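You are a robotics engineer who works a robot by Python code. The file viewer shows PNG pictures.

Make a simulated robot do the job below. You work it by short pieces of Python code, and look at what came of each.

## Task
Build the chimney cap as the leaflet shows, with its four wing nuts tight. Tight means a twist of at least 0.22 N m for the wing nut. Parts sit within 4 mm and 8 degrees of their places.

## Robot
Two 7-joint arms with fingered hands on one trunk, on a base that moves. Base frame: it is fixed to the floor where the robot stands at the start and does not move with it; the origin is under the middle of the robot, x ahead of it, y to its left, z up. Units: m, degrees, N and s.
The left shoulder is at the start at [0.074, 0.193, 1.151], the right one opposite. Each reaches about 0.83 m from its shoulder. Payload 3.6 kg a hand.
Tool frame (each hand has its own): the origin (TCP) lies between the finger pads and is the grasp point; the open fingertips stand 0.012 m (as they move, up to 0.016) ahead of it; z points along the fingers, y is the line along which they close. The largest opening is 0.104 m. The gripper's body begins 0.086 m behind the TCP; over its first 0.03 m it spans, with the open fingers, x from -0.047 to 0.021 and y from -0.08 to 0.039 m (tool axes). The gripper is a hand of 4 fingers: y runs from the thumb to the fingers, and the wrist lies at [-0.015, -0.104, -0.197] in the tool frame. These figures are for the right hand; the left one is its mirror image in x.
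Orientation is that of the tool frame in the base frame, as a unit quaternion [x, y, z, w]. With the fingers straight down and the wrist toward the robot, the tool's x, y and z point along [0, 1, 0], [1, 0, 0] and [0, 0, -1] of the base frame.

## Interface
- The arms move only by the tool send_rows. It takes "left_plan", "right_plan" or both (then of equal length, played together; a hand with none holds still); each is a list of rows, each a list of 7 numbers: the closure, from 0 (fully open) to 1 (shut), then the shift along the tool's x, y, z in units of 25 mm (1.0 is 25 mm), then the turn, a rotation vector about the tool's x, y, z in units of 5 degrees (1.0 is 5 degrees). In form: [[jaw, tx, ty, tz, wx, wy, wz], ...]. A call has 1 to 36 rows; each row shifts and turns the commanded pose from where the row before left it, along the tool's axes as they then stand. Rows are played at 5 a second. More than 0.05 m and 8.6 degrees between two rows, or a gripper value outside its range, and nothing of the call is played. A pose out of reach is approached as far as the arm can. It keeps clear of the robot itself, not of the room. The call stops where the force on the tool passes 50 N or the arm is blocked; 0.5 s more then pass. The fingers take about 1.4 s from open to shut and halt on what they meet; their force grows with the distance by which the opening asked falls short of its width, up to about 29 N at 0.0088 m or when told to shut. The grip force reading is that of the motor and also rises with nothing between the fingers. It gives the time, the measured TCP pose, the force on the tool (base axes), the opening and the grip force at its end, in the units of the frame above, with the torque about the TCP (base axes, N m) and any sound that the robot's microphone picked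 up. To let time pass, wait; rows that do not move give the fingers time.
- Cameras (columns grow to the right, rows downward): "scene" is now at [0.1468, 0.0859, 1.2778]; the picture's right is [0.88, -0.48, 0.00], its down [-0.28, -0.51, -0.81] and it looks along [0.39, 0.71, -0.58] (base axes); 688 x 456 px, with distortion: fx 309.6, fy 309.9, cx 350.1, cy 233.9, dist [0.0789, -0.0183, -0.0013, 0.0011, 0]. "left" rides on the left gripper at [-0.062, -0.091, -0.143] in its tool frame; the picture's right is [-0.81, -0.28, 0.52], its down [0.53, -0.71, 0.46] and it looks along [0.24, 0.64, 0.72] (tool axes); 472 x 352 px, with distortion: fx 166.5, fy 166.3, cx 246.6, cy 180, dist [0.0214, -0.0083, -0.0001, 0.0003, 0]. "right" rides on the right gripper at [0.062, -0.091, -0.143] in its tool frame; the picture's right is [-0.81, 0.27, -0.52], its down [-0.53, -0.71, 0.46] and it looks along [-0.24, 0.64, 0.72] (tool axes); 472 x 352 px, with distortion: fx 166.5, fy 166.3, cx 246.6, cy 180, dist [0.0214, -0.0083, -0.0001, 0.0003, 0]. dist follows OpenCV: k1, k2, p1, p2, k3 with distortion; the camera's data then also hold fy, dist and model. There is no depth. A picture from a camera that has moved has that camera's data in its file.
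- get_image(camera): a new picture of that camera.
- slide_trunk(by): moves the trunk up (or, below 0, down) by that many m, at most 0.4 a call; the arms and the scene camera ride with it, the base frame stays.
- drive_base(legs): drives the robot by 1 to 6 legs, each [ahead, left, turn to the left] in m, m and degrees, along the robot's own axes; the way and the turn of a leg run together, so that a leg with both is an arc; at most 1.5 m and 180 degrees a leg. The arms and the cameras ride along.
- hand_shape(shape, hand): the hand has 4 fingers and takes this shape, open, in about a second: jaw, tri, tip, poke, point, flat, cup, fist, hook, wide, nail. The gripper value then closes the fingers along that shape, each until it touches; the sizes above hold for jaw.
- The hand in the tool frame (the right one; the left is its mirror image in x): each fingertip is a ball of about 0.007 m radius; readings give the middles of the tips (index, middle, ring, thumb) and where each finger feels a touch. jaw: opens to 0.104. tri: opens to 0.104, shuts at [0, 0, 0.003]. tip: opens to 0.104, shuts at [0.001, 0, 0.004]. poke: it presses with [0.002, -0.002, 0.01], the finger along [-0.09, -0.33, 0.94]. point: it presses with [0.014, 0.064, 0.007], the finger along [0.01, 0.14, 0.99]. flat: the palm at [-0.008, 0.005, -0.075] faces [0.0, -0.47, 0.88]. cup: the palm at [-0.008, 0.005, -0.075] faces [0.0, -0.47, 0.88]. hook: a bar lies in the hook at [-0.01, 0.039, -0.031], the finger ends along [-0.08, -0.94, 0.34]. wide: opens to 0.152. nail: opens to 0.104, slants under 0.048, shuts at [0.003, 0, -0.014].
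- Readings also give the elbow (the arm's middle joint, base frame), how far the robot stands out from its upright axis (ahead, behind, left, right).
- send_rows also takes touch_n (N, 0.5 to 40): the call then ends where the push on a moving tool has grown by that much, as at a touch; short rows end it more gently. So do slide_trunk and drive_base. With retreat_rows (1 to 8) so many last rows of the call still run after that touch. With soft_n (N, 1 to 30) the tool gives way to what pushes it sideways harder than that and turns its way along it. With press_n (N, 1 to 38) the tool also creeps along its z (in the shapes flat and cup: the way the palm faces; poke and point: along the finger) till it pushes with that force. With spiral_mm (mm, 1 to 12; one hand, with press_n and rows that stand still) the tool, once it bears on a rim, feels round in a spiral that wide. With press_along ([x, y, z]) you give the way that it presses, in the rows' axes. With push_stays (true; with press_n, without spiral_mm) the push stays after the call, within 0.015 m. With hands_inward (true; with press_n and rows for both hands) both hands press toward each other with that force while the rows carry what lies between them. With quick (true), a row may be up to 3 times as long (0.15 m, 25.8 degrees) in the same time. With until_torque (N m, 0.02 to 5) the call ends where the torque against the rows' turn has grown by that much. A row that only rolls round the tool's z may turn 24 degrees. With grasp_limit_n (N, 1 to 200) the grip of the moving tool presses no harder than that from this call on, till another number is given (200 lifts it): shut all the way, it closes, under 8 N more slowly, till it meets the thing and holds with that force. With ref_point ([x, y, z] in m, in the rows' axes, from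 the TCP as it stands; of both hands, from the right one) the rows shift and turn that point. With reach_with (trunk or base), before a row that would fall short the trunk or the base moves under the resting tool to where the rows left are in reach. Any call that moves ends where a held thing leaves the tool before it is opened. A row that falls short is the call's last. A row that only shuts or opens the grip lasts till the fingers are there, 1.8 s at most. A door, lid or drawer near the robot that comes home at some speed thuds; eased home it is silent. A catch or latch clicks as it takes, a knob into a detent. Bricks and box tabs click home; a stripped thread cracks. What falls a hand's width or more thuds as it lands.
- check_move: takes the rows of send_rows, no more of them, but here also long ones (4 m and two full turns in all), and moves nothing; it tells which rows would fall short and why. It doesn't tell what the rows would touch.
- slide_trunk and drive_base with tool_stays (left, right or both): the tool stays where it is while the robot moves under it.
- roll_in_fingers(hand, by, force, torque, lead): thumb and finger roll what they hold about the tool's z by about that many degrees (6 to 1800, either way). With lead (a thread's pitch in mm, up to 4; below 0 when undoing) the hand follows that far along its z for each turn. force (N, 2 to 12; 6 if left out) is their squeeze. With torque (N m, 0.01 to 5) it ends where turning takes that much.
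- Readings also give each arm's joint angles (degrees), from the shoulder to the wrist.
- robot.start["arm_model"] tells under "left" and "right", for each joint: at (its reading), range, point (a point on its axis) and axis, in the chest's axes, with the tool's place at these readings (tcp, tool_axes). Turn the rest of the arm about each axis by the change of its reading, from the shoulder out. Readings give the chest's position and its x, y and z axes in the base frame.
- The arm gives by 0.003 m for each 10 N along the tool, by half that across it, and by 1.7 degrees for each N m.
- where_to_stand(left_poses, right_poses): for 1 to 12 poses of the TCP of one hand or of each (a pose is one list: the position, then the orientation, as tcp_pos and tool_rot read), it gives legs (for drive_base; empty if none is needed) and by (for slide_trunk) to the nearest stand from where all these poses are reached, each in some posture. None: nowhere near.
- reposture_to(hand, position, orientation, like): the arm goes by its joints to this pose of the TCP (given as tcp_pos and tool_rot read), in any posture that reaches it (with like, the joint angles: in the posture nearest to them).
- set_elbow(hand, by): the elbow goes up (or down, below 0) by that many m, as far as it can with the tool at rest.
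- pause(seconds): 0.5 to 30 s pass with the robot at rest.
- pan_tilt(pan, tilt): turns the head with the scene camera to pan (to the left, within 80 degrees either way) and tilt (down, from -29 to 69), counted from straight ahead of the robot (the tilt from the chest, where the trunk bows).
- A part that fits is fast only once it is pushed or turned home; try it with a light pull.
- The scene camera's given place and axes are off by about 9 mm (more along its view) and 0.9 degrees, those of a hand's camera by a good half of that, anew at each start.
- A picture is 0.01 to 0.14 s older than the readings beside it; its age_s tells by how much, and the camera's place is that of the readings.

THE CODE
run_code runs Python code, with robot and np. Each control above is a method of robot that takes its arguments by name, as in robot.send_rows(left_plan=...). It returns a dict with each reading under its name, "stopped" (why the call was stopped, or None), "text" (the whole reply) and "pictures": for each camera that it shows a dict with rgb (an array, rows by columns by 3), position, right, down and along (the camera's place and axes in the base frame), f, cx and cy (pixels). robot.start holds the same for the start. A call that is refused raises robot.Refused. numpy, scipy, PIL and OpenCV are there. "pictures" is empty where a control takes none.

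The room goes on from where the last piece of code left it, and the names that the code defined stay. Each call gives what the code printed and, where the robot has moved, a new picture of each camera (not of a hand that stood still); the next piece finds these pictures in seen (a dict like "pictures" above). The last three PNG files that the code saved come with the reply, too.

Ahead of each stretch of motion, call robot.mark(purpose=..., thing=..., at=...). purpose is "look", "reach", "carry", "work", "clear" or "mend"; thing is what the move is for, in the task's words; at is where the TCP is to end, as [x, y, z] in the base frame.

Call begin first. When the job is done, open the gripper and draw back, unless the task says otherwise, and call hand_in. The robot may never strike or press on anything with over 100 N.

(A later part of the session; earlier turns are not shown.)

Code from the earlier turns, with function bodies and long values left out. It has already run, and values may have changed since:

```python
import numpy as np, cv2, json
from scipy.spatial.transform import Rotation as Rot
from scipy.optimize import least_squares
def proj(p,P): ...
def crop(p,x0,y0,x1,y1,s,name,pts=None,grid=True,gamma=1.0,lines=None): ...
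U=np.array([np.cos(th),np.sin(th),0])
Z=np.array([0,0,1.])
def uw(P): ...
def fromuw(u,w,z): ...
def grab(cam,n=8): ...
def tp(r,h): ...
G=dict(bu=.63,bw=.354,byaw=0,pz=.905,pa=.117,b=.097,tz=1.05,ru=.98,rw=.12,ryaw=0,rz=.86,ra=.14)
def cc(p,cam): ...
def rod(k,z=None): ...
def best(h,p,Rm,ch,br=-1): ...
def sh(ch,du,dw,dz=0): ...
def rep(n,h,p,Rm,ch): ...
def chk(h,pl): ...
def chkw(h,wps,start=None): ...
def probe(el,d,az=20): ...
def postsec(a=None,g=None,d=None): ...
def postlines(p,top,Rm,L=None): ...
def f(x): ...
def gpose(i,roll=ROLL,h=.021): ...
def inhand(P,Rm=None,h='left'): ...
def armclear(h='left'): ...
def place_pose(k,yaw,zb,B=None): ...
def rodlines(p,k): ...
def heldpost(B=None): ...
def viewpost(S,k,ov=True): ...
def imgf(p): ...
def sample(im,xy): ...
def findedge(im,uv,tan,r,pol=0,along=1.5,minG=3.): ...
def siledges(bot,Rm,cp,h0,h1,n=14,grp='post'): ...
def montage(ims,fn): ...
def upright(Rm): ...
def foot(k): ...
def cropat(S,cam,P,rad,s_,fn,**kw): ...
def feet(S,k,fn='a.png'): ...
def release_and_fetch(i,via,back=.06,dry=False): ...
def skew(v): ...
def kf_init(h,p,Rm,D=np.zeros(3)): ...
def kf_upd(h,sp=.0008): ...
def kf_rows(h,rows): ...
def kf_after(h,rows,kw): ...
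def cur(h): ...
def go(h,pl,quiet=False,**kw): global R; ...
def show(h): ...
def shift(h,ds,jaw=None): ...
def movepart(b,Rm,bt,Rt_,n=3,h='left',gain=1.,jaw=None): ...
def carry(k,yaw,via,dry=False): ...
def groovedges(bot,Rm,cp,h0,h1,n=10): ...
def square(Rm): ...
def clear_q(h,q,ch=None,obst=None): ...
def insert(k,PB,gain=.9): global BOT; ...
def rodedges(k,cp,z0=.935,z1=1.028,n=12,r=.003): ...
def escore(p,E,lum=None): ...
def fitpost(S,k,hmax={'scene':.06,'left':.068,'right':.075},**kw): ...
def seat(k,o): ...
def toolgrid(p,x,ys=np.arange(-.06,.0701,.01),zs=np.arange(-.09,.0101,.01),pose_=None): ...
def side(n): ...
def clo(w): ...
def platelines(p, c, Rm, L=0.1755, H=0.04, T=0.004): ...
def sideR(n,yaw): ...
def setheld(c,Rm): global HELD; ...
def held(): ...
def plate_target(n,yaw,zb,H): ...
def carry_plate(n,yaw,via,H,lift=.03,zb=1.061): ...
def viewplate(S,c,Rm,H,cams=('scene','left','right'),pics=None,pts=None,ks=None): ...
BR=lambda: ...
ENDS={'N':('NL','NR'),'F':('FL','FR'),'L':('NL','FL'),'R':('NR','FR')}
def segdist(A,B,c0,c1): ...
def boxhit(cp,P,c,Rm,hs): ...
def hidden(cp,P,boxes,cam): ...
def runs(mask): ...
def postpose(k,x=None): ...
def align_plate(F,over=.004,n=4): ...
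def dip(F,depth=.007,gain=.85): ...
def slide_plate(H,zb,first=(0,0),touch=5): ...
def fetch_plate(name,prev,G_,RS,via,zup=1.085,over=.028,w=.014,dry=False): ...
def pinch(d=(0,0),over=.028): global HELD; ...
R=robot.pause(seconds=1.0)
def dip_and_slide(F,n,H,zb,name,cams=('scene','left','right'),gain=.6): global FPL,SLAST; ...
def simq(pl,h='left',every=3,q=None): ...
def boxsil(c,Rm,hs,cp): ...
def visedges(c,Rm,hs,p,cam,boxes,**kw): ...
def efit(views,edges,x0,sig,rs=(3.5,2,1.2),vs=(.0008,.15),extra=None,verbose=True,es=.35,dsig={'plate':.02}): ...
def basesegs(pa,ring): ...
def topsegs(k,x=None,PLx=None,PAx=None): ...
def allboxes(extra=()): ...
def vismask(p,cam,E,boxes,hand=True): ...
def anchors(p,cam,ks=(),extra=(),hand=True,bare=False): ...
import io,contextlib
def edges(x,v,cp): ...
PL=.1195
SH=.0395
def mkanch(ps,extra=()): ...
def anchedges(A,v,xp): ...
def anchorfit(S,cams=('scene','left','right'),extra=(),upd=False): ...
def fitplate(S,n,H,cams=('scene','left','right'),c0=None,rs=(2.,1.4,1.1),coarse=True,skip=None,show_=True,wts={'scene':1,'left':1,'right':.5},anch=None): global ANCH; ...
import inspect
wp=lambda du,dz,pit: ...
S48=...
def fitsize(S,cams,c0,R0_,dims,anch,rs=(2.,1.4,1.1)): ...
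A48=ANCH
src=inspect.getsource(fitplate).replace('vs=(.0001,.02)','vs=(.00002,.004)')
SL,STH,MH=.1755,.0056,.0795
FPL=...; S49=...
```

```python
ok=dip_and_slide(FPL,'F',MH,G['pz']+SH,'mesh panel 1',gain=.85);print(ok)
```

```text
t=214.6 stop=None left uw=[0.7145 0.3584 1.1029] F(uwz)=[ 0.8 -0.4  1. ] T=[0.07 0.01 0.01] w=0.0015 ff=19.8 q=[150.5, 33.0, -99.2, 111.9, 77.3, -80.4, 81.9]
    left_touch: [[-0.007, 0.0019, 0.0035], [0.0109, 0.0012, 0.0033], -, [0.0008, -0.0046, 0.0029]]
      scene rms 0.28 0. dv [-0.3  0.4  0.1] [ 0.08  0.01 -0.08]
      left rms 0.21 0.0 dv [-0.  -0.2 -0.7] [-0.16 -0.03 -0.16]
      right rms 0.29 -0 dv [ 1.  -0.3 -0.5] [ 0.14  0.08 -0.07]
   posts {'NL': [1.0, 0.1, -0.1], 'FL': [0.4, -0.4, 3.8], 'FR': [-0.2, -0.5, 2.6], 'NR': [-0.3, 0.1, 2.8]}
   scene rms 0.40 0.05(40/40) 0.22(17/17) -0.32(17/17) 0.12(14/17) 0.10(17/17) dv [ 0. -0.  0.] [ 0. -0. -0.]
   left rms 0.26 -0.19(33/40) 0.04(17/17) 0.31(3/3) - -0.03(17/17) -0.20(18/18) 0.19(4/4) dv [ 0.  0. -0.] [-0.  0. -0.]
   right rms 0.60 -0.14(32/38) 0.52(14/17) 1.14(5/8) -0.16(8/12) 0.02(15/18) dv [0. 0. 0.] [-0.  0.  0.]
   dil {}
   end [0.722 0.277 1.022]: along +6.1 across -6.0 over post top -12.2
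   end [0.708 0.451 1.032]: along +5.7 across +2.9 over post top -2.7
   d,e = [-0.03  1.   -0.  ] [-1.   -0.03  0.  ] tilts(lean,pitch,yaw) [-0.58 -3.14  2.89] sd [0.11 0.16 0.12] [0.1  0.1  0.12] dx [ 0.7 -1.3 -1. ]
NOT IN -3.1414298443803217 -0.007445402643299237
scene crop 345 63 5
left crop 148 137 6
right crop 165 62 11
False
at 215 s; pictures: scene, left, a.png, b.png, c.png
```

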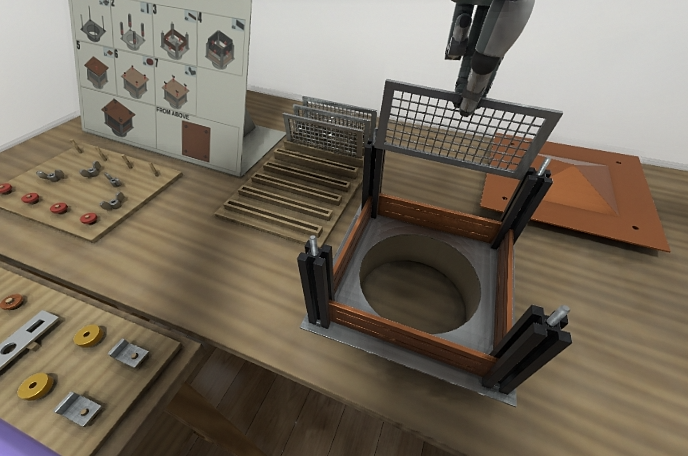

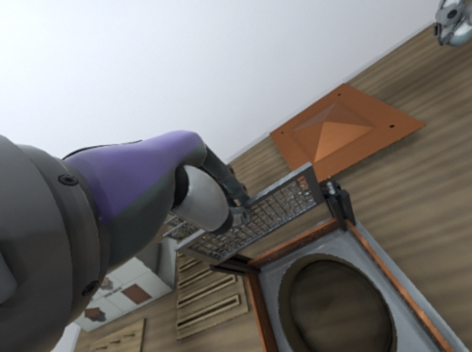

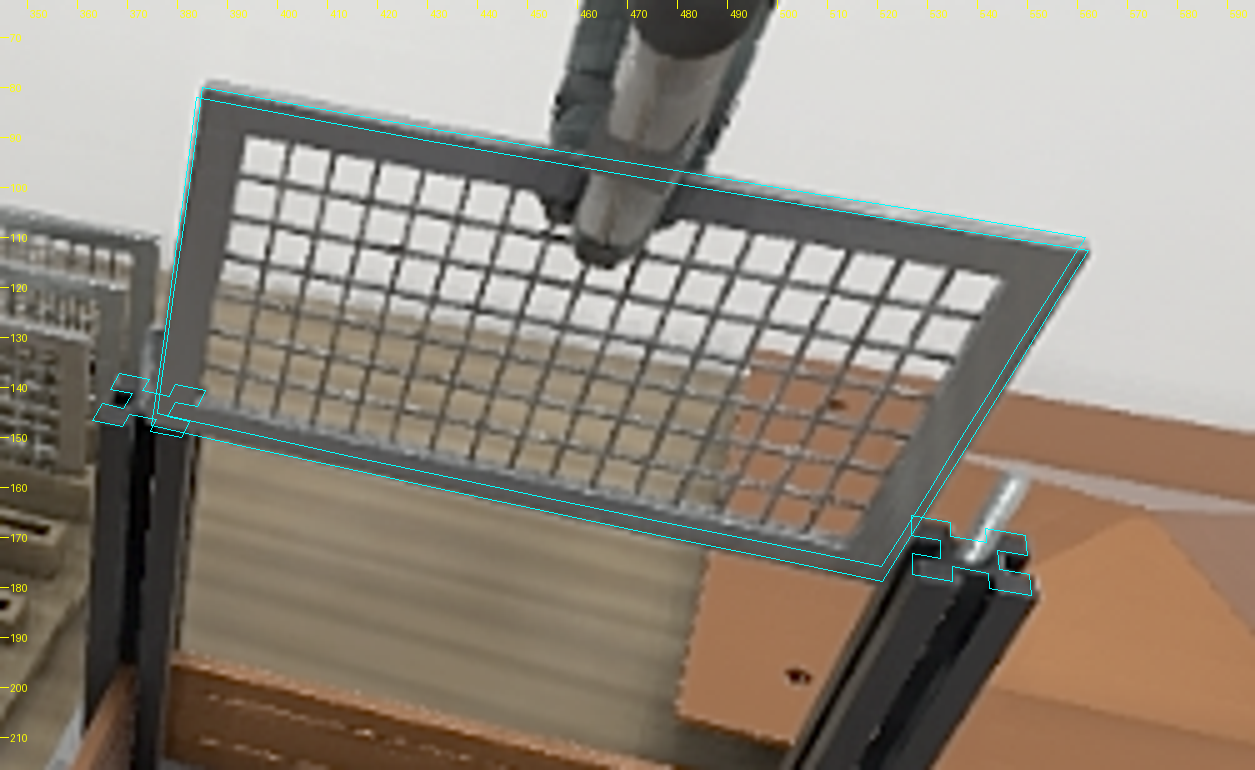

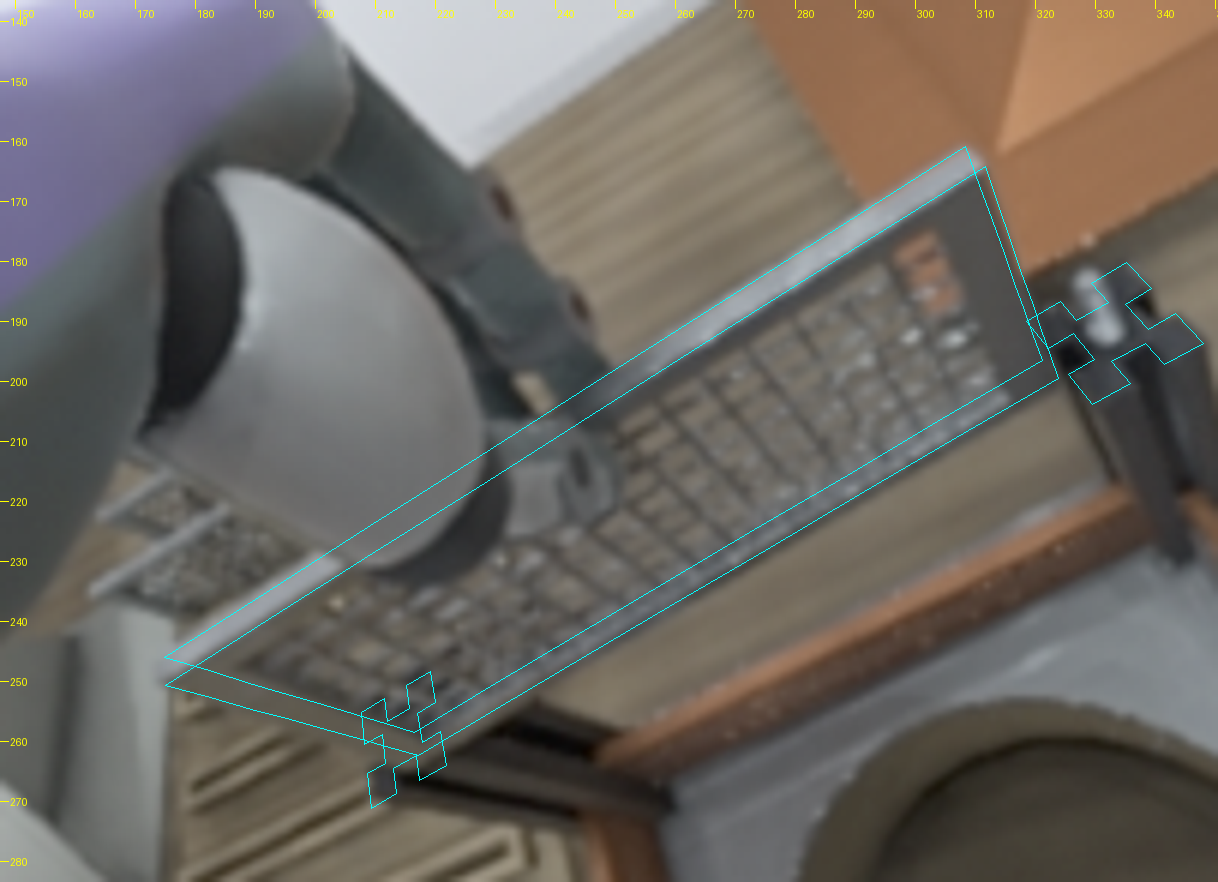

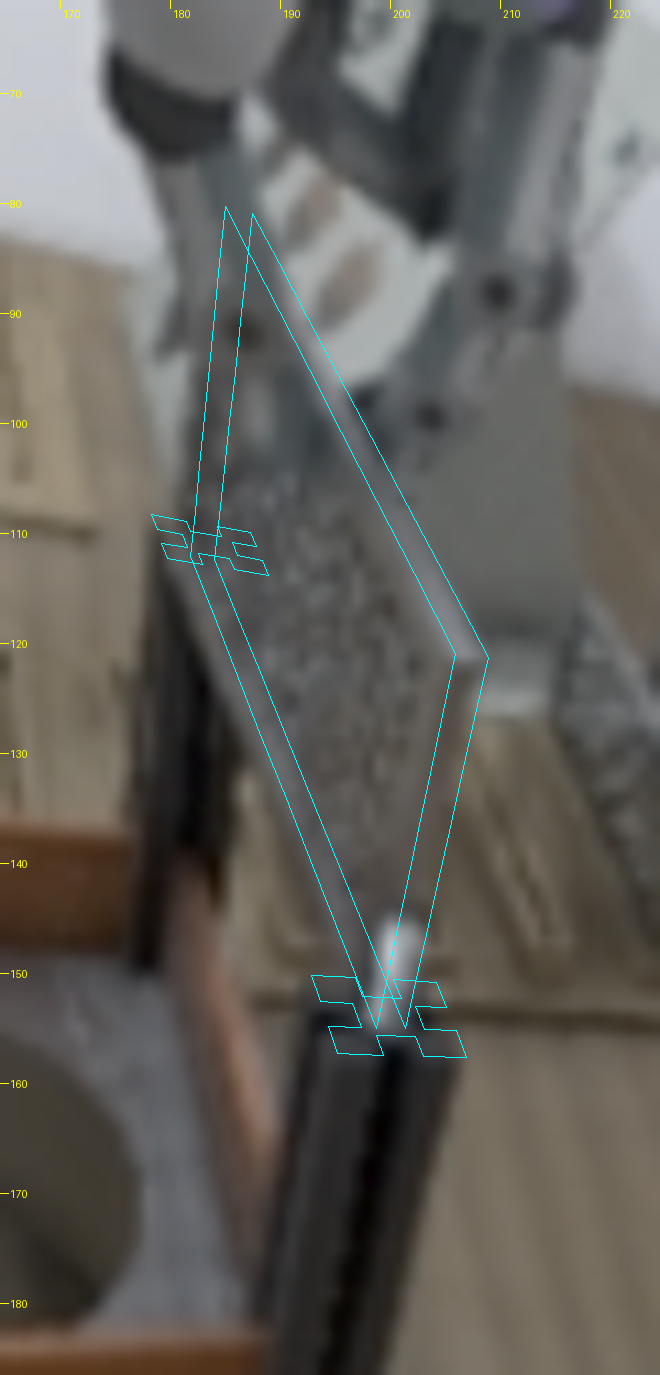

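```python
robot.mark(purpose='mend',thing='mesh panel 1',at=(cur('left')[0]+Z*.016).tolist())
setheld(FPL['top'],FPL['R'])
go('left',shift('left',[(0,0,.004),(0,0,.007),(0,0,.005)]))
S50={c:grab(c,8) for c in('scene','left','right')}
FPL=fitplate(S50,'F',MH)
```

```text
t=215.6 stop=None left uw=[0.7152 0.3577 1.119 ] F(uwz)=[-0.1 -0.3 -0.7] T=[0.01 0.01 0.02] w=0.0018 ff=20.5 q=[151.6, 32.9, -97.9, 110.4, 79.1, -81.5, 80.2]
    left_touch: [[-0.0058, 0.0015, 0.0038], [0.0112, 0.0009, 0.0033], -, [0.0027, -0.0049, 0.003]]
      scene rms 0.30 0. dv [-0.2  0.4  0.1] [ 0.08  0.   -0.08]
      left rms 0.23 0.3 dv [0.  0.2 0.4] [-0.34 -0.11 -0.14]
      right rms 0.28 -0 dv [ 1.  -0.4 -0.8] [ 0.19  0.1  -0.12]
   posts {'NL': [1.0, 0.2, 0.1], 'FL': [0.4, -0.4, 4.2], 'FR': [-0.2, -0.5, 2.2], 'NR': [-0.3, 0.1, 2.9]}
   scene rms 0.43 -0.07(42/42) -0.57(16/17) 0.20(15/17) 0.20(18/18) 0.47(12/18) dv [ 0. -0. -0.] [0. 0. 0.]
   left rms 0.52 -0.33(37/42) 0.16(17/17) 0.86(3/4) 0.50(10/18) 0.46(16/18) -0.22(19/19) 0.73(5/5) dv [ 0.  0. -0.] [-0.  0. -0.]
   right rms 0.67 0.72(28/38) 0.72(12/17) 0.25(11/11) 0.26(5/18) dv [ 0. -0.  0.] [0. 0. 0.]
   dil {}
   end [0.723 0.274 1.04 ]: along +3.8 across -7.3 over post top +5.5
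   end [0.706 0.449 1.046]: along +3.3 across +4.7 over post top +11.3
   d,e = [-0.03  1.   -0.  ] [-1.   -0.03  0.  ] tilts(lean,pitch,yaw) [-0.36 -1.91  3.94] sd [0.13 0.15 0.11] [0.1  0.09 0.12] dx [ 0.1  0.6 -0.1]
scene crop 347 49 5
left crop 151 135 6
right crop 164 57 11
at 216 s; pictures: scene, left, a.png, b.png, c.png
```

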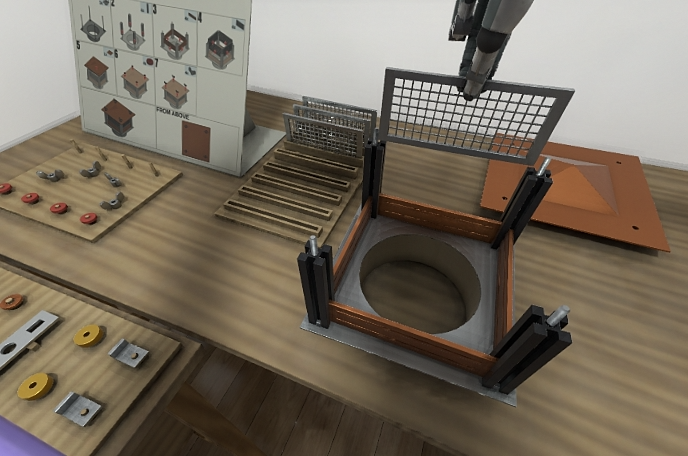

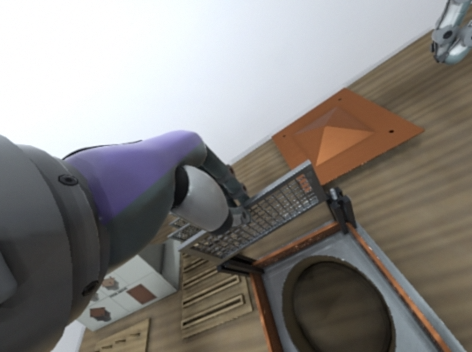

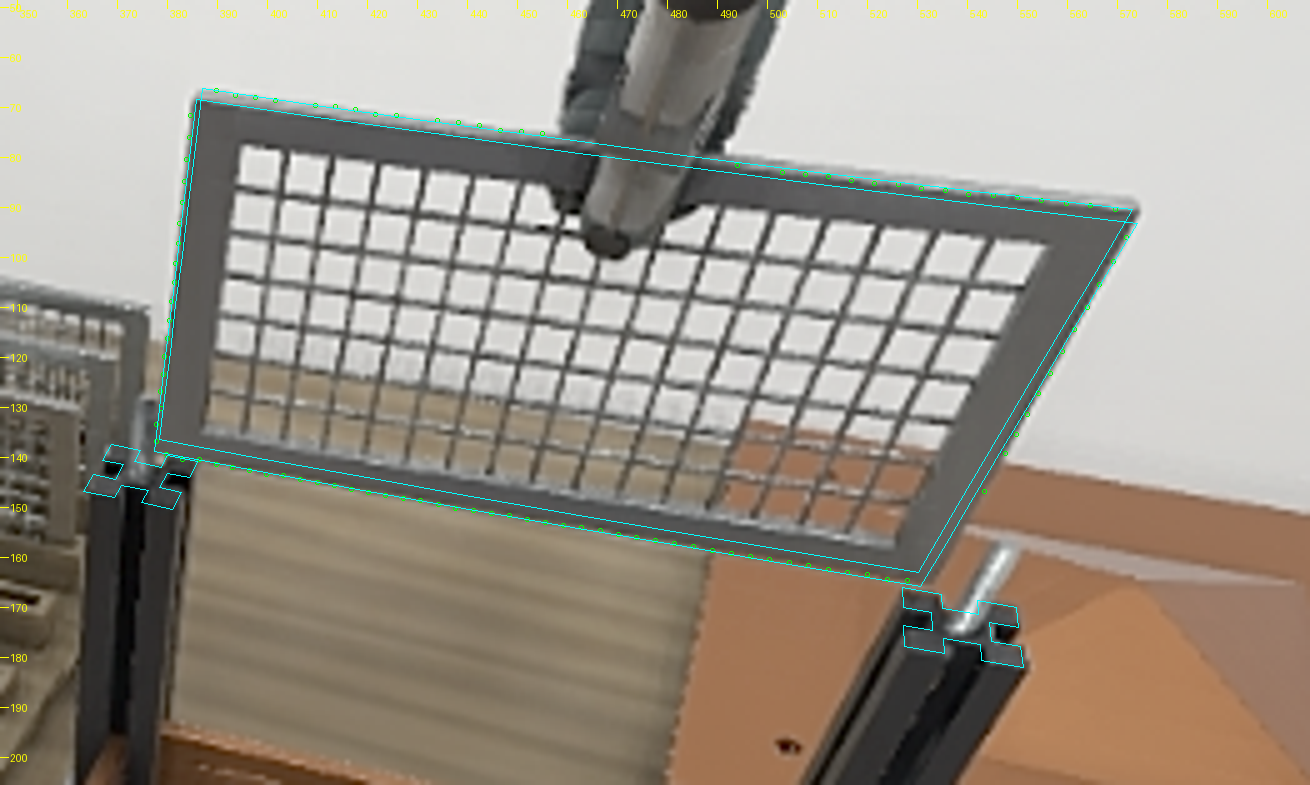

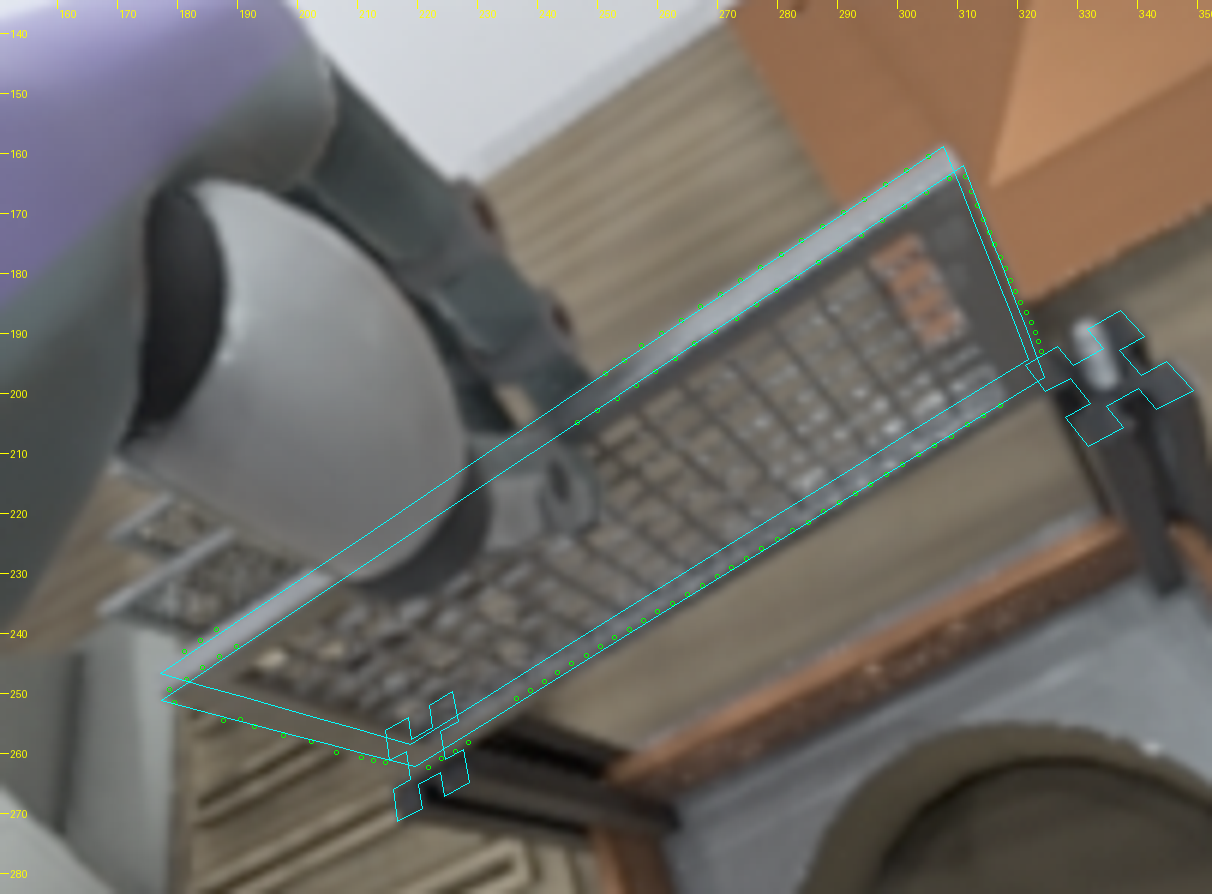

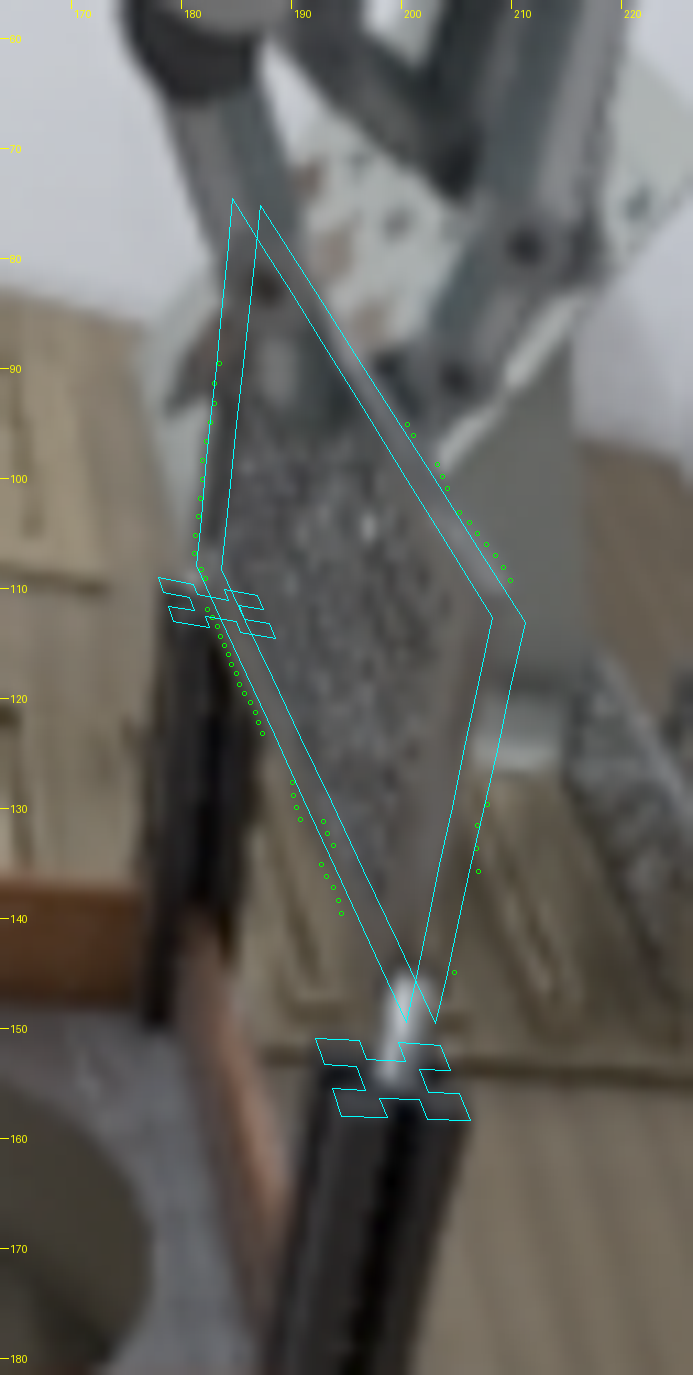

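```python
from scipy.ndimage import gaussian_filter1d
def ridge(im,uv,tan,r,pol=-1,along=1.2,sg=.7):
    tan=tan/np.linalg.norm(tan,axis=1,keepdims=True);nr=np.c_[-tan[:,1],tan[:,0]]
    s=np.arange(-r-3,r+3.01,.0625);a=np.linspace(-along,along,5)
    xy=uv[:,None,None]+nr[:,None,None]*s[None,:,None,None]+tan[:,None,None]*a[None,None,:,None]
    pr=sample(im,xy).mean(2).mean(2);g=-pol*gaussian_filter1d(pr,sg/.0625,axis=1,order=2)/.0625**2
    pk=np.zeros_like(g,bool);pk[:,1:-1]=(g[:,1:-1]>=g[:,:-2])&(g[:,1:-1]>g[:,2:])
    sc=np.where(pk&(abs(s)<=r),g*np.exp(-.5*(s/r)**2),0);i=sc.argmax(1);k=np.arange(len(uv))
    return uv+nr*s[i][:,None],nr,sc[k,i]>0,g[k,i]
def gridpts(sx,sz):
    V_=[(i*sx,0,(j-3)*sz) for i in range(-7,8) for j in range(7)];H_=[((i-7.5)*sx,0,(j-2.5)*sz) for i in range(16) for j in range(6)]
    return np.array(V_+H_),np.array([(0,0,1.)]*len(V_)+[(1.,0,0)]*len(H_))
# overlay to get spacing
F49=fitplate(S49,'F',MH,c0=(fromuw(.713,.358,1.118),FPL['Rt']),show_=False);A49=ANCH
p=A49[0]['scene'];c=(F49['top']+F49['bot'])/2;Rm=F49['R']
xs=np.arange(-.095,.0951,.00025);zs=np.arange(.045,-.0451,-.00025)
P=c+xs[None,:,None]*Rm[:,0]+zs[:,None,None]*Rm[:,2]
uv=proj(p,P.reshape(-1,3)).reshape(len(zs),len(xs),2);im=sample(imgf(S49['scene']),uv)
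from PIL import Image
Image.fromarray(np.clip(im,0,255).astype(np.uint8)).resize((len(xs)*2,len(zs)*2)).save('a.png')
g=im.mean(2);from scipy.signal import find_peaks
px=g[(zs>.005)&(zs<.028)].mean(0);i,_=find_peaks(-gaussian_filter1d(px,2),prominence=8);print((xs[i]*1000).round(2),np.diff(xs[i]*1000).round(2))
pz_=g[:,(abs(xs)>.025)&(abs(xs)<.07)].mean(1);i,_=find_peaks(-gaussian_filter1d(pz_,2),prominence=3);print((zs[i]*1000).round(2),np.diff(zs[i]*1000).round(2))
```

```text
scene rms 0.29 0. dv [-0.3  0.4  0.3] [ 0.08  0.01 -0.08]
      left rms 0.17 0.3 dv [0.1 0.1 0.1] [-0.12 -0.05 -0.21]
      right rms 0.26 -0 dv [ 0.9 -0.2 -0.5] [ 0.19  0.08 -0.12]
   posts {'NL': [0.9, 0.1, -0.1], 'FL': [0.4, -0.4, 4.0], 'FR': [-0.2, -0.5, 2.8], 'NR': [-0.3, 0.2, 2.9]}
   scene rms 0.21 -0.14(42/42) 0.03(17/17) -0.12(14/17) -0.11(18/18) 0.10(18/18) dv [-0.  0.  0.] [-0. -0. -0.]
   left rms 0.63 0.44(38/42) 0.08(16/17) 0.69(1/3) -0.25(12/18) -0.36(13/18) -0.29(18/18) 0.67(4/4) dv [ 0. -0. -0.] [ 0.  0. -0.]
   right rms 0.40 0.21(35/42) 0.41(10/17) -0.21(11/11) -0.35(10/15) dv [ 0. -0.  0.] [0. 0. 0.]
   dil {}
   end [0.715 0.27  1.039]: along -0.0 across +1.2 over post top +4.5
   end [0.708 0.446 1.038]: along -0.0 across +2.8 over post top +3.9
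   d,e = [-0.03  1.   -0.  ] [-1.   -0.03  0.  ] tilts(lean,pitch,yaw) [1.14 0.2  0.52] sd [0.12 0.14 0.09] [0.12 0.07 0.11] dx [ 0.4 -0.1  0.3]
[-86.75 -67.25 -57.5  -48.   -38.25 -28.75 -19.25  -9.5    0.     9.75  19.25  28.75  38.5   48.    57.5   67.    86.5 ] [19.5   9.75  9.5   9.75  9.5   9.5   9.75  9.5   9.75  9.5   9.5   9.75  9.5   9.5   9.5  19.5 ]
[ 32.75  22.75  13.75   4.5   -4.75 -10.75 -14.5  -23.5  -35.75] [-10.    -9.    -9.25  -9.25  -6.    -3.75  -9.   -12.25]
at 216 s; pictures: a.png
```

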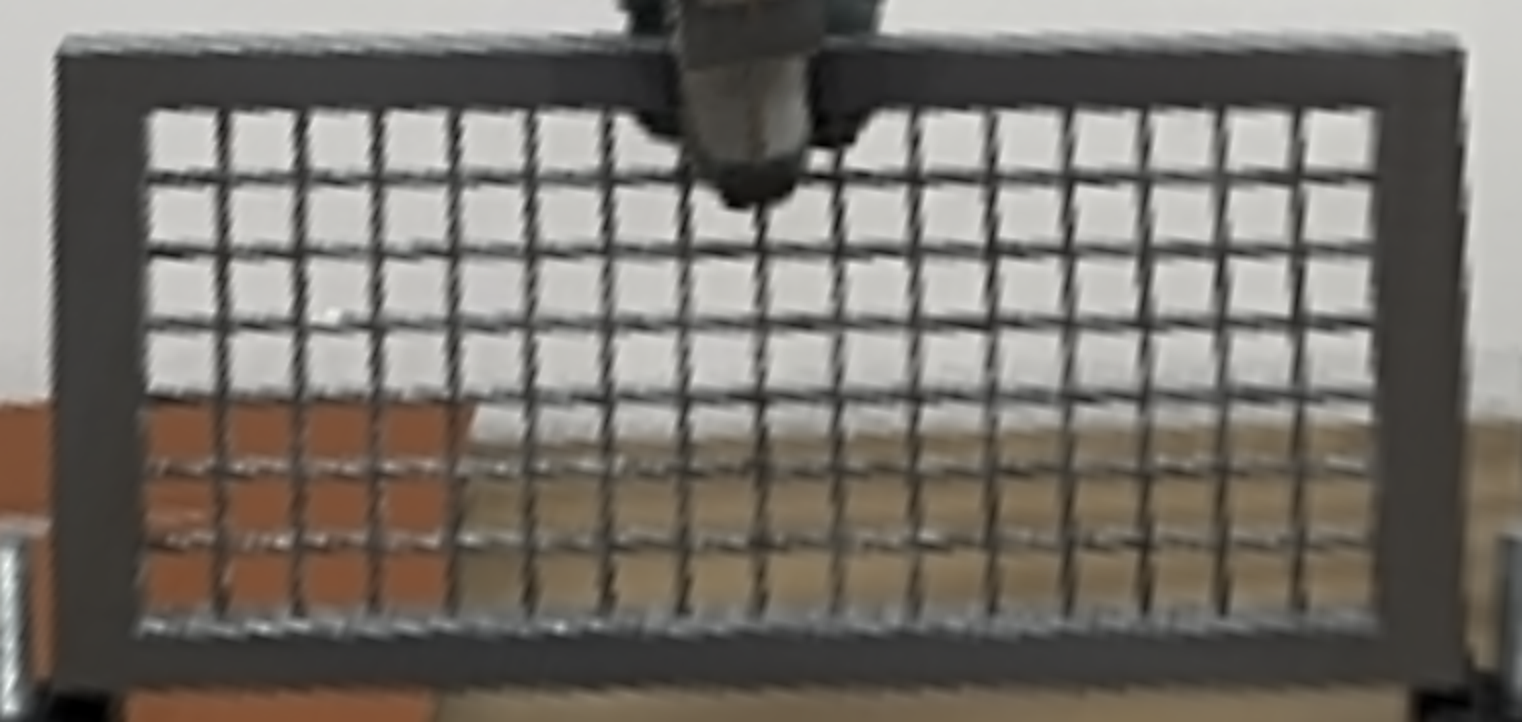

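```python
MS=dict(sx=.00959,sz=.0092,L=.175,T=.005,H=.079)
def report(c,Rm,H,n,PX,L):
    ks=ENDS[n];top=c+Rm[:,2]*H/2
    a,b=[postpose(k,PX[k]) for k in ks];d=(b[0]-a[0])/np.linalg.norm(b[0]-a[0])
    gro=lambda q,dv:q[0]+max([s*q[1][:,i] for i in(0,1) for s in(1,-1)],key=lambda t:t@dv)*.009
    A,B=gro(a,d),gro(b,-d);mid=(A+B)/2;d=(B-A)/np.linalg.norm(B-A);d*=np.sign(d@Rm[:,0]);e=np.cross(Z,d);ac=[]
    for s in(-1,1):
        P=c+Rm@np.array([s*L/2,0,-H/2]);ac.append((P-mid)@e);print(f"   end {uw(P).round(4)}: along {(P-mid)@d*1000-s*L/2*1000:+.1f} across {(P-mid)@e*1000:+.1f} over post top {(P[2]-G['pz']-PL)*1000:+.1f}")
    Rt_=np.array([d,e,Z]).T
    print('   e =',uw(e).round(2),'tilts(lean,pitch,yaw)',Rot.from_matrix(Rt_.T@Rm).as_rotvec(degrees=True).round(2))
    return dict(top=top,R=Rm,bot=c-Rm[:,2]*H/2,mid=mid*[1,1,0],Rt=Rt_,ac=np.array(ac))
def gridmeas(p,im,c,Rm,r,cam,hand=True,minG=3):
    P0,D0=gridpts(MS['sx'],MS['sz']);P=c+P0@Rm.T;D=D0@Rm.T
    uv=proj(p,P);tan=proj(p,P+D*1e-3)-uv
    sp=np.where(D0[:,2]>0,MS['sx'],MS['sz']);O=np.where(D0[:,2:3]>0,Rm[:,0],Rm[:,2]);dd=proj(p,P+O*sp[:,None])-uv
    tn=tan/np.linalg.norm(tan,axis=1,keepdims=True);gap=abs(dd[:,0]*tn[:,1]-dd[:,1]*tn[:,0])
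    m,nr,ok,g=ridge(im,uv,tan,r)
    ok&=(gap>4)&(g>minG)&(uv>4).all(1)&(uv[:,0]<im.shape[1]-5)&(uv[:,1]<im.shape[0]-5)
    ok&=~((abs(P0[:,0])<.024)&(P0[:,2]>.012))
    if cam=='left': ok&=(P0[:,0]*np.sign(Rm[:,0]@tp(R,'left')[1][:,0])<-.01)&(D0[:,2]>0)
    ok&=(D0[:,2]>0)|(g>12)
    return P0[ok],m[ok],nr[ok],np.clip(g[ok]/15,.2,1)*np.where(D0[ok,2]>0,1,.6),g[ok].sum()
def fitmesh(S,n,cams=('scene','left','right'),gcams=('scene',),c0=None,anch=None,free=.00001,show_=True,coarse=True,rs=(1.6,1.2,1.)):
    global ANCH
    c0,R0_=c0 or held();H=MS['H'];hs=np.array([MS['L'],MS['T'],H])/2
    ANCH=anch or anchorfit(S,cams,[(c0-R0_[:,2]*H/2,R0_,hs+.004)]);ps,PX,_=ANCH;ps={c:ps[c] for c in cams}
    ims={v:imgf(S[v]) for v in cams}
    def pm(x):
        Rm=R0_@Rot.from_rotvec(x[3:6]).as_matrix();return c0+R0_@x[:3]-Rm[:,2]*H/2,Rm
    x0=np.zeros(7);sg=np.array([.003,.002,.003,.08,.05,.05,free])
    def mk():
        c,Rm=pm(x0);return {v:visedges(c,Rm,hs,ps[v],v,allboxes()) for v in cams}
    PE=mk()
    def ped(x,v,cp=None):
        c,Rm=pm(x);k=1+x[6]
        return [(c+Rm@a*k,c+Rm@b*k,m,Rm@ins,1 if np.linalg.norm(ins)>1.00005 else 0,'mesh' if np.linalg.norm(ins)<1.00005 else 'cr') for a,b,m,ins in PE[v]]
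    if coarse:
        wts={'scene':1,'left':1,'right':.5}
        sc=lambda x:sum(wts[v]*escore(ps[v],ped(x,v)) for v in cams if PE[v])-.5*np.sum((x[:6]/np.array([.002,.001,.002,.06,.02,.04]))**2)*25
        for it in range(2):
            for idx,g in(((1,5),(np.arange(-.003,.0031,.001),np.radians(np.arange(-4,4.1,.5)))),((0,2),(np.arange(-.004,.0041,.001),np.arange(-.003,.0031,.001))),((1,3),(np.arange(-.003,.0031,.001),np.radians(np.arange(-6,6.1,.75)))),((2,4),(np.arange(-.003,.0031,.001),np.radians(np.arange(-3,3.1,.5))))):
                bb=(-1e9,None)
                for a in g[0]:
                    for b in g[1]:
                        x=x0.copy();x[idx[0]]=a;x[idx[1]]=b;s=sc(x)
                        if s>bb[0]: bb=(s,x)
                x0=bb[1]
    def gres(x,GM_,pp=ps):
        c,Rm=pm(x);return np.concatenate([np.zeros(0)]+[((proj(pp[v],c+GM_[v][0]@Rm.T*(1+x[6]))-GM_[v][1])*GM_[v][2]).sum(1)*GM_[v][3]/.25 for v in GM_ if len(GM_[v][0])])
    for r in(3,2,1.2):
        GM_={v:gridmeas(ps[v],ims[v],*pm(x0),min(r,3 if v=='scene' else 1.5),v) for v in gcams}
        if GM_: x0=least_squares(lambda y:np.r_[gres(y*sg,GM_),y[:6],y[6]*free/1e-5],x0/sg,loss='soft_l1').x*sg
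    PE=mk();xg=x0.copy()
    if GM_: print('   grid only: dx',(x0[:3]*1000).round(1),np.degrees(x0[3:6]).round(2),'n',[len(GM_[v][0]) for v in GM_],'rms',(gres(x0,GM_).std()*.25).round(2))
    with contextlib.redirect_stdout(io.StringIO()) as o_:
        x,sd,VV,pts=efit({v:ps[v] for v in cams if PE[v]},ped,x0,sg,rs=rs,vs=(.00002,.004),extra=lambda x,pp:gres(x,GM_),dsig={'mesh':.3,'cr':.3},es=.5)
    for l in o_.getvalue().split('\n')[:len(cams)]: print(l[:l.find('dv')])
    print('   joint: dx',(x[:3]*1000).round(1),np.degrees(x[3:6]).round(2),'scale',round(x[6],4),'sd',(sd[:3]*1000).round(2),np.degrees(sd[3:6]).round(2))
    c,Rm=pm(x);F=report(c,Rm,H,n,PX,MS['L'])
    if show_:
        for v in GM_:
            if v in pts: pts[v]=np.vstack([pts[v],GM_[v][1]])
        viewplate(S,F['top'],Rm,H,list(VV),VV,pts,ENDS[n])
    return F
SL,STH,MH=MS['L'],MS['T'],MS['H']
A50=None;F50=FPL
for nm,S_,c_,a_ in(('48',S48,(fromuw(.7147,.3606,1.1374),F49['Rt']@Rot.from_rotvec([2.2,0,.7],degrees=True).as_matrix()),A48),('49',S49,(F49['top'],F49['R']),A49),('50',S50,(F50['top'],F50['R']),None)):
    print(nm);F=fitmesh(S_,'F',c0=c_,anch=a_,free=.01,show_=(nm=='50'),coarse=False)
A50=ANCH
```

```text
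48
   grid only: dx [-0.2  1.8  0.6] [ 0.53 -0.29 -0.01] n [179] rms 0.1
   scene rms 0.28 0.04(42/42) 0.36(12/16) -0.47(17/18) -0.03(18/18) 0.06(18/18) 
   left rms 0.17 -0.09(25/27) - 0.10(18/19) - -0.10(12/18) 0.00(19/19) 
   right rms 0.43 0.09(41/42) -0.10(23/28) 0.02(7/7) 0.10(6/18) 
   joint: dx [-0.3 -0.4 -0.2] [ 0.92 -0.26  0.19] scale 0.0055 sd [0.06 0.22 0.08] [0.22 0.06 0.13]
   end [0.7147 0.2731 1.0579]: along +2.5 across +1.3 over post top +23.3
   end [0.7068 0.4479 1.0588]: along +2.5 across +4.2 over post top +24.2
   e = [-1.   -0.03  0.  ] tilts(lean,pitch,yaw) [ 3.13 -0.26  0.95]
49
   grid only: dx [ 0.2  0.1 -0.2] [ 0.73  0.16 -0.82] n [179] rms 0.12
   scene rms 0.18 -0.12(41/42) 0.24(17/17) -0.00(14/17) 0.13(18/18) 0.12(18/18) 
   left rms 0.24 0.00(40/42) 0.12(16/17) 0.30(2/2) 0.02(9/18) -0.44(14/18) -0.12(18/18) 0.24(4/4) 
   right rms 0.36 -0.00(34/42) 0.37(12/17) -0.06(10/10) -0.12(9/15) 
   joint: dx [ 0.1 -0.5 -0.2] [ 1.13  0.13 -0.53] scale 0.0011 sd [0.06 0.21 0.1 ] [0.23 0.06 0.1 ]
   end [0.7131 0.2705 1.0396]: along -0.1 across +3.0 over post top +5.0
   end [0.7078 0.4454 1.0386]: along -0.1 across +3.0 over post top +4.0
   e = [-1.   -0.03  0.  ] tilts(lean,pitch,yaw) [ 2.27  0.34 -0.01]
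50
      scene rms 0.30 0. dv [-0.3  0.3  0. ] [ 0.07  0.01 -0.07]
      left rms 0.24 0.3 dv [-0.   0.2  0.5] [-0.35 -0.1  -0.14]
      right rms 0.28 -0 dv [ 1.  -0.4 -0.6] [ 0.16  0.09 -0.1 ]
   posts {'NL': [1.0, 0.2, 0.1], 'FL': [0.4, -0.4, 4.0], 'FR': [-0.2, -0.5, 1.9], 'NR': [-0.3, 0.1, 2.9]}
   grid only: dx [1.2 1.4 1.3] [ 1.56  1.23 -1.57] n [179] rms 0.12
   scene rms 0.15 -0.12(42/42) 0.13(17/17) -0.00(16/18) 0.13(18/18) 0.13(18/18) 
   left rms 0.22 0.00(40/42) 0.14(17/17) 0.13(3/4) 0.27(9/18) -0.35(17/18) -0.12(18/18) 0.12(6/6) 
   right rms 0.39 -0.01(33/42) 0.49(15/17) -0.13(10/10) -0.37(12/16) 
   joint: dx [1.1 0.5 1.1] [ 1.98  1.2  -1.36] scale 0.0019 sd [0.06 0.2  0.09] [0.21 0.06 0.1 ]
   end [0.7181 0.2736 1.0436]: along +2.9 across -2.0 over post top +9.0
   end [0.705  0.4481 1.0457]: along +2.7 across +5.9 over post top +11.1
   e = [-1.   -0.03  0.  ] tilts(lean,pitch,yaw) [ 1.6  -0.65  2.58]
scene crop 347 50 5
left crop 151 135 6
right crop 164 57 11
at 216 s; pictures: a.png, b.png, c.png
```

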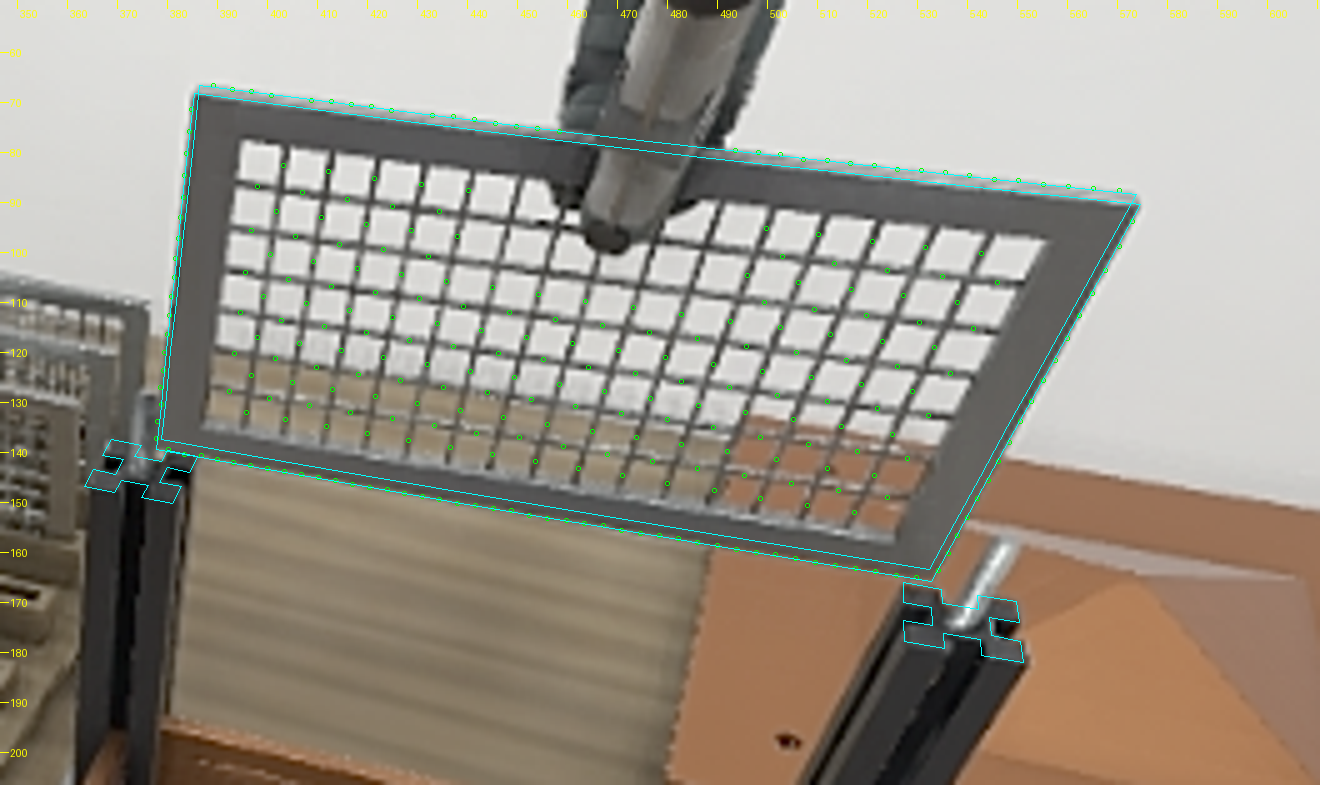

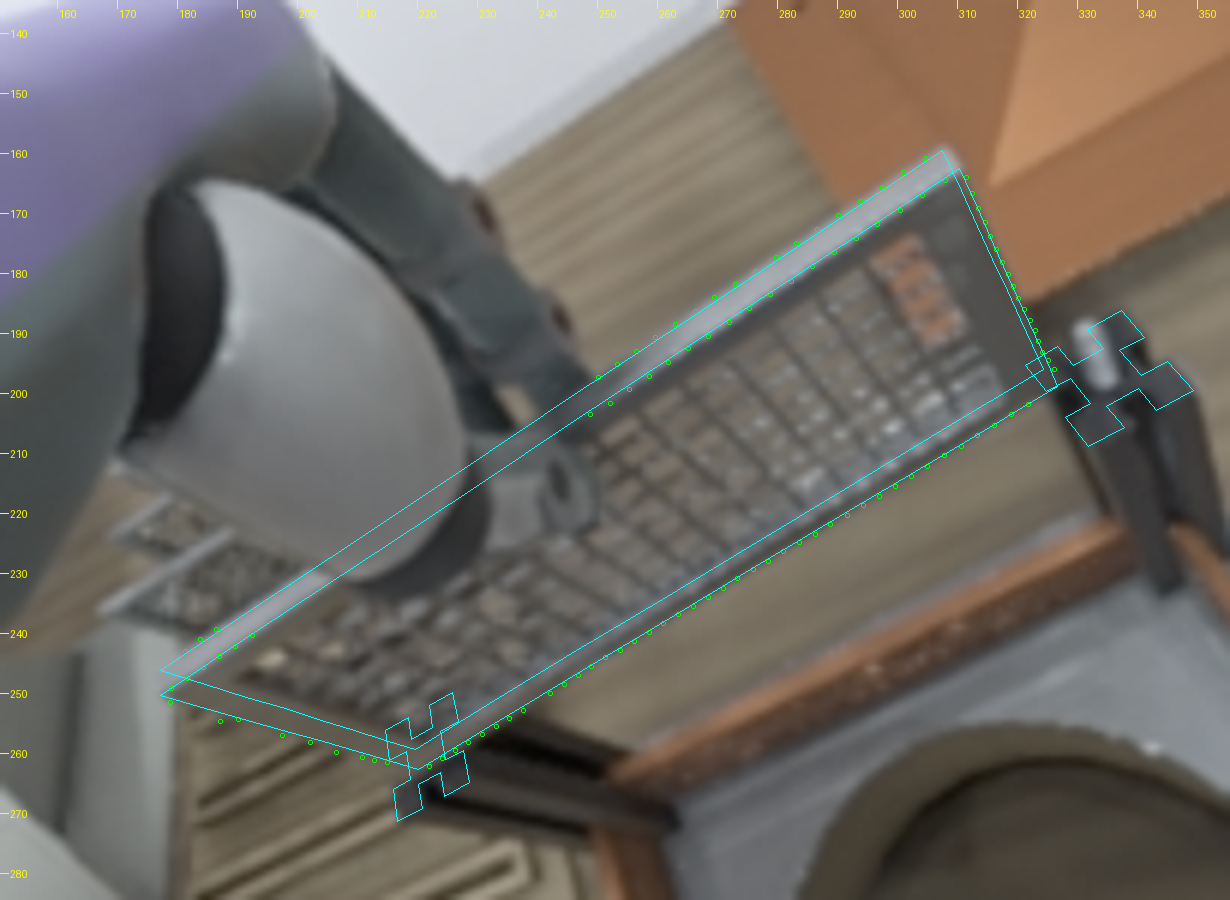

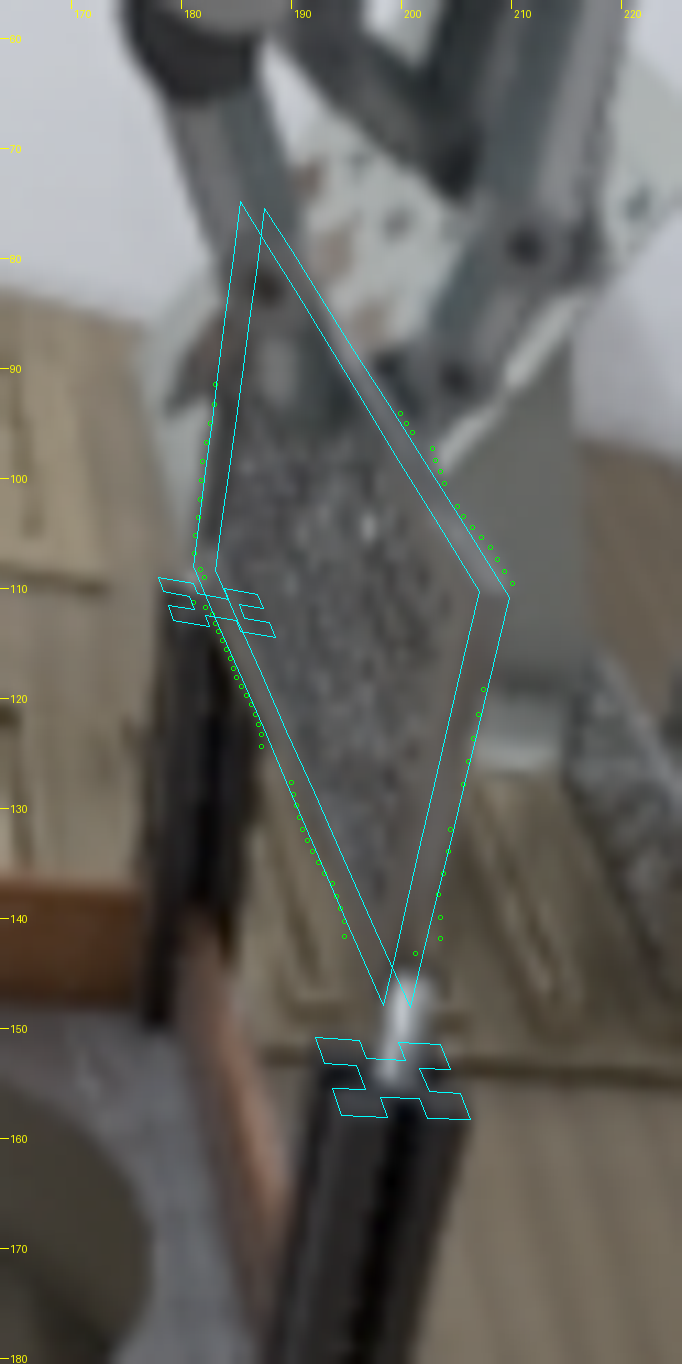

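```python
MS.update(sx=.009604,sz=.009214,L=.1752,T=.0053,H=.0792);SL,STH,MH=MS['L'],MS['T'],MS['H']
FPL=F
robot.mark(purpose='carry',thing='mesh panel 1',at=(cur('left')[0]-Z*.007).tolist())
align_plate(FPL,over=.0035,n=3)
S51={c:grab(c,8) for c in('scene','left','right')}
FPL=fitmesh(S51,'F',free=.001,show_=False)
```

```text
t=216.7 stop=None left uw=[0.7139 0.3542 1.1109] F(uwz)=[ 0.4  0.5 -1.9] T=[ 0.01 -0.01  0.02] w=0.0018 ff=20.0 q=[150.4, 34.3, -97.8, 112.7, 76.7, -79.0, 79.8]
    left_touch: [[-0.0062, 0.0023, 0.004], [0.0111, 0.0013, 0.0027], -, [0.0024, -0.0048, 0.0037]]
      scene rms 0.28 0. dv [-0.6  0.4  0.2] [ 0.08  0.03 -0.09]
      left rms 0.20 0.0 dv [ 0.1 -0.2 -0.4] [-0.14 -0.07 -0.12]
      right rms 0.27 -0 dv [ 1.  -0.3 -0.5] [ 0.2   0.07 -0.14]
   posts {'NL': [0.8, 0.1, 0.2], 'FL': [0.2, -0.4, 4.0], 'FR': [-0.2, -0.5, 2.2], 'NR': [-0.3, 0.2, 2.8]}
   grid only: dx [ 1.1 -0.4  0.9] [-0.46  0.12 -1.41] n [183] rms 0.1
   scene rms 0.17 -0.13(42/42) 0.14(17/17) 0.02(18/18) 0.07(18/18) 0.12(18/18) 
   left rms 0.25 0.01(41/42) 0.26(17/17) 0.07(4/4) 0.25(10/18) -0.38(13/18) -0.11(18/18) 0.26(5/5) 
   right rms 0.48 -0.12(37/42) 0.13(17/17) 0.13(2/2) 0.01(4/7) -0.75(9/15) 
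   joint: dx [ 1.  -0.9  0.9] [-0.05  0.08 -1.07] scale 0.0005 sd [0.06 0.2  0.1 ] [0.21 0.06 0.1 ]
   end [0.7141 0.2698 1.0375]: along -0.7 across +2.2 over post top +2.9
   end [0.7122 0.445  1.0367]: along -0.7 across -1.4 over post top +2.2
   e = [-1.   -0.03  0.  ] tilts(lean,pitch,yaw) [ 0.23  0.26 -1.18]
at 217 s; pictures: scene, left
```

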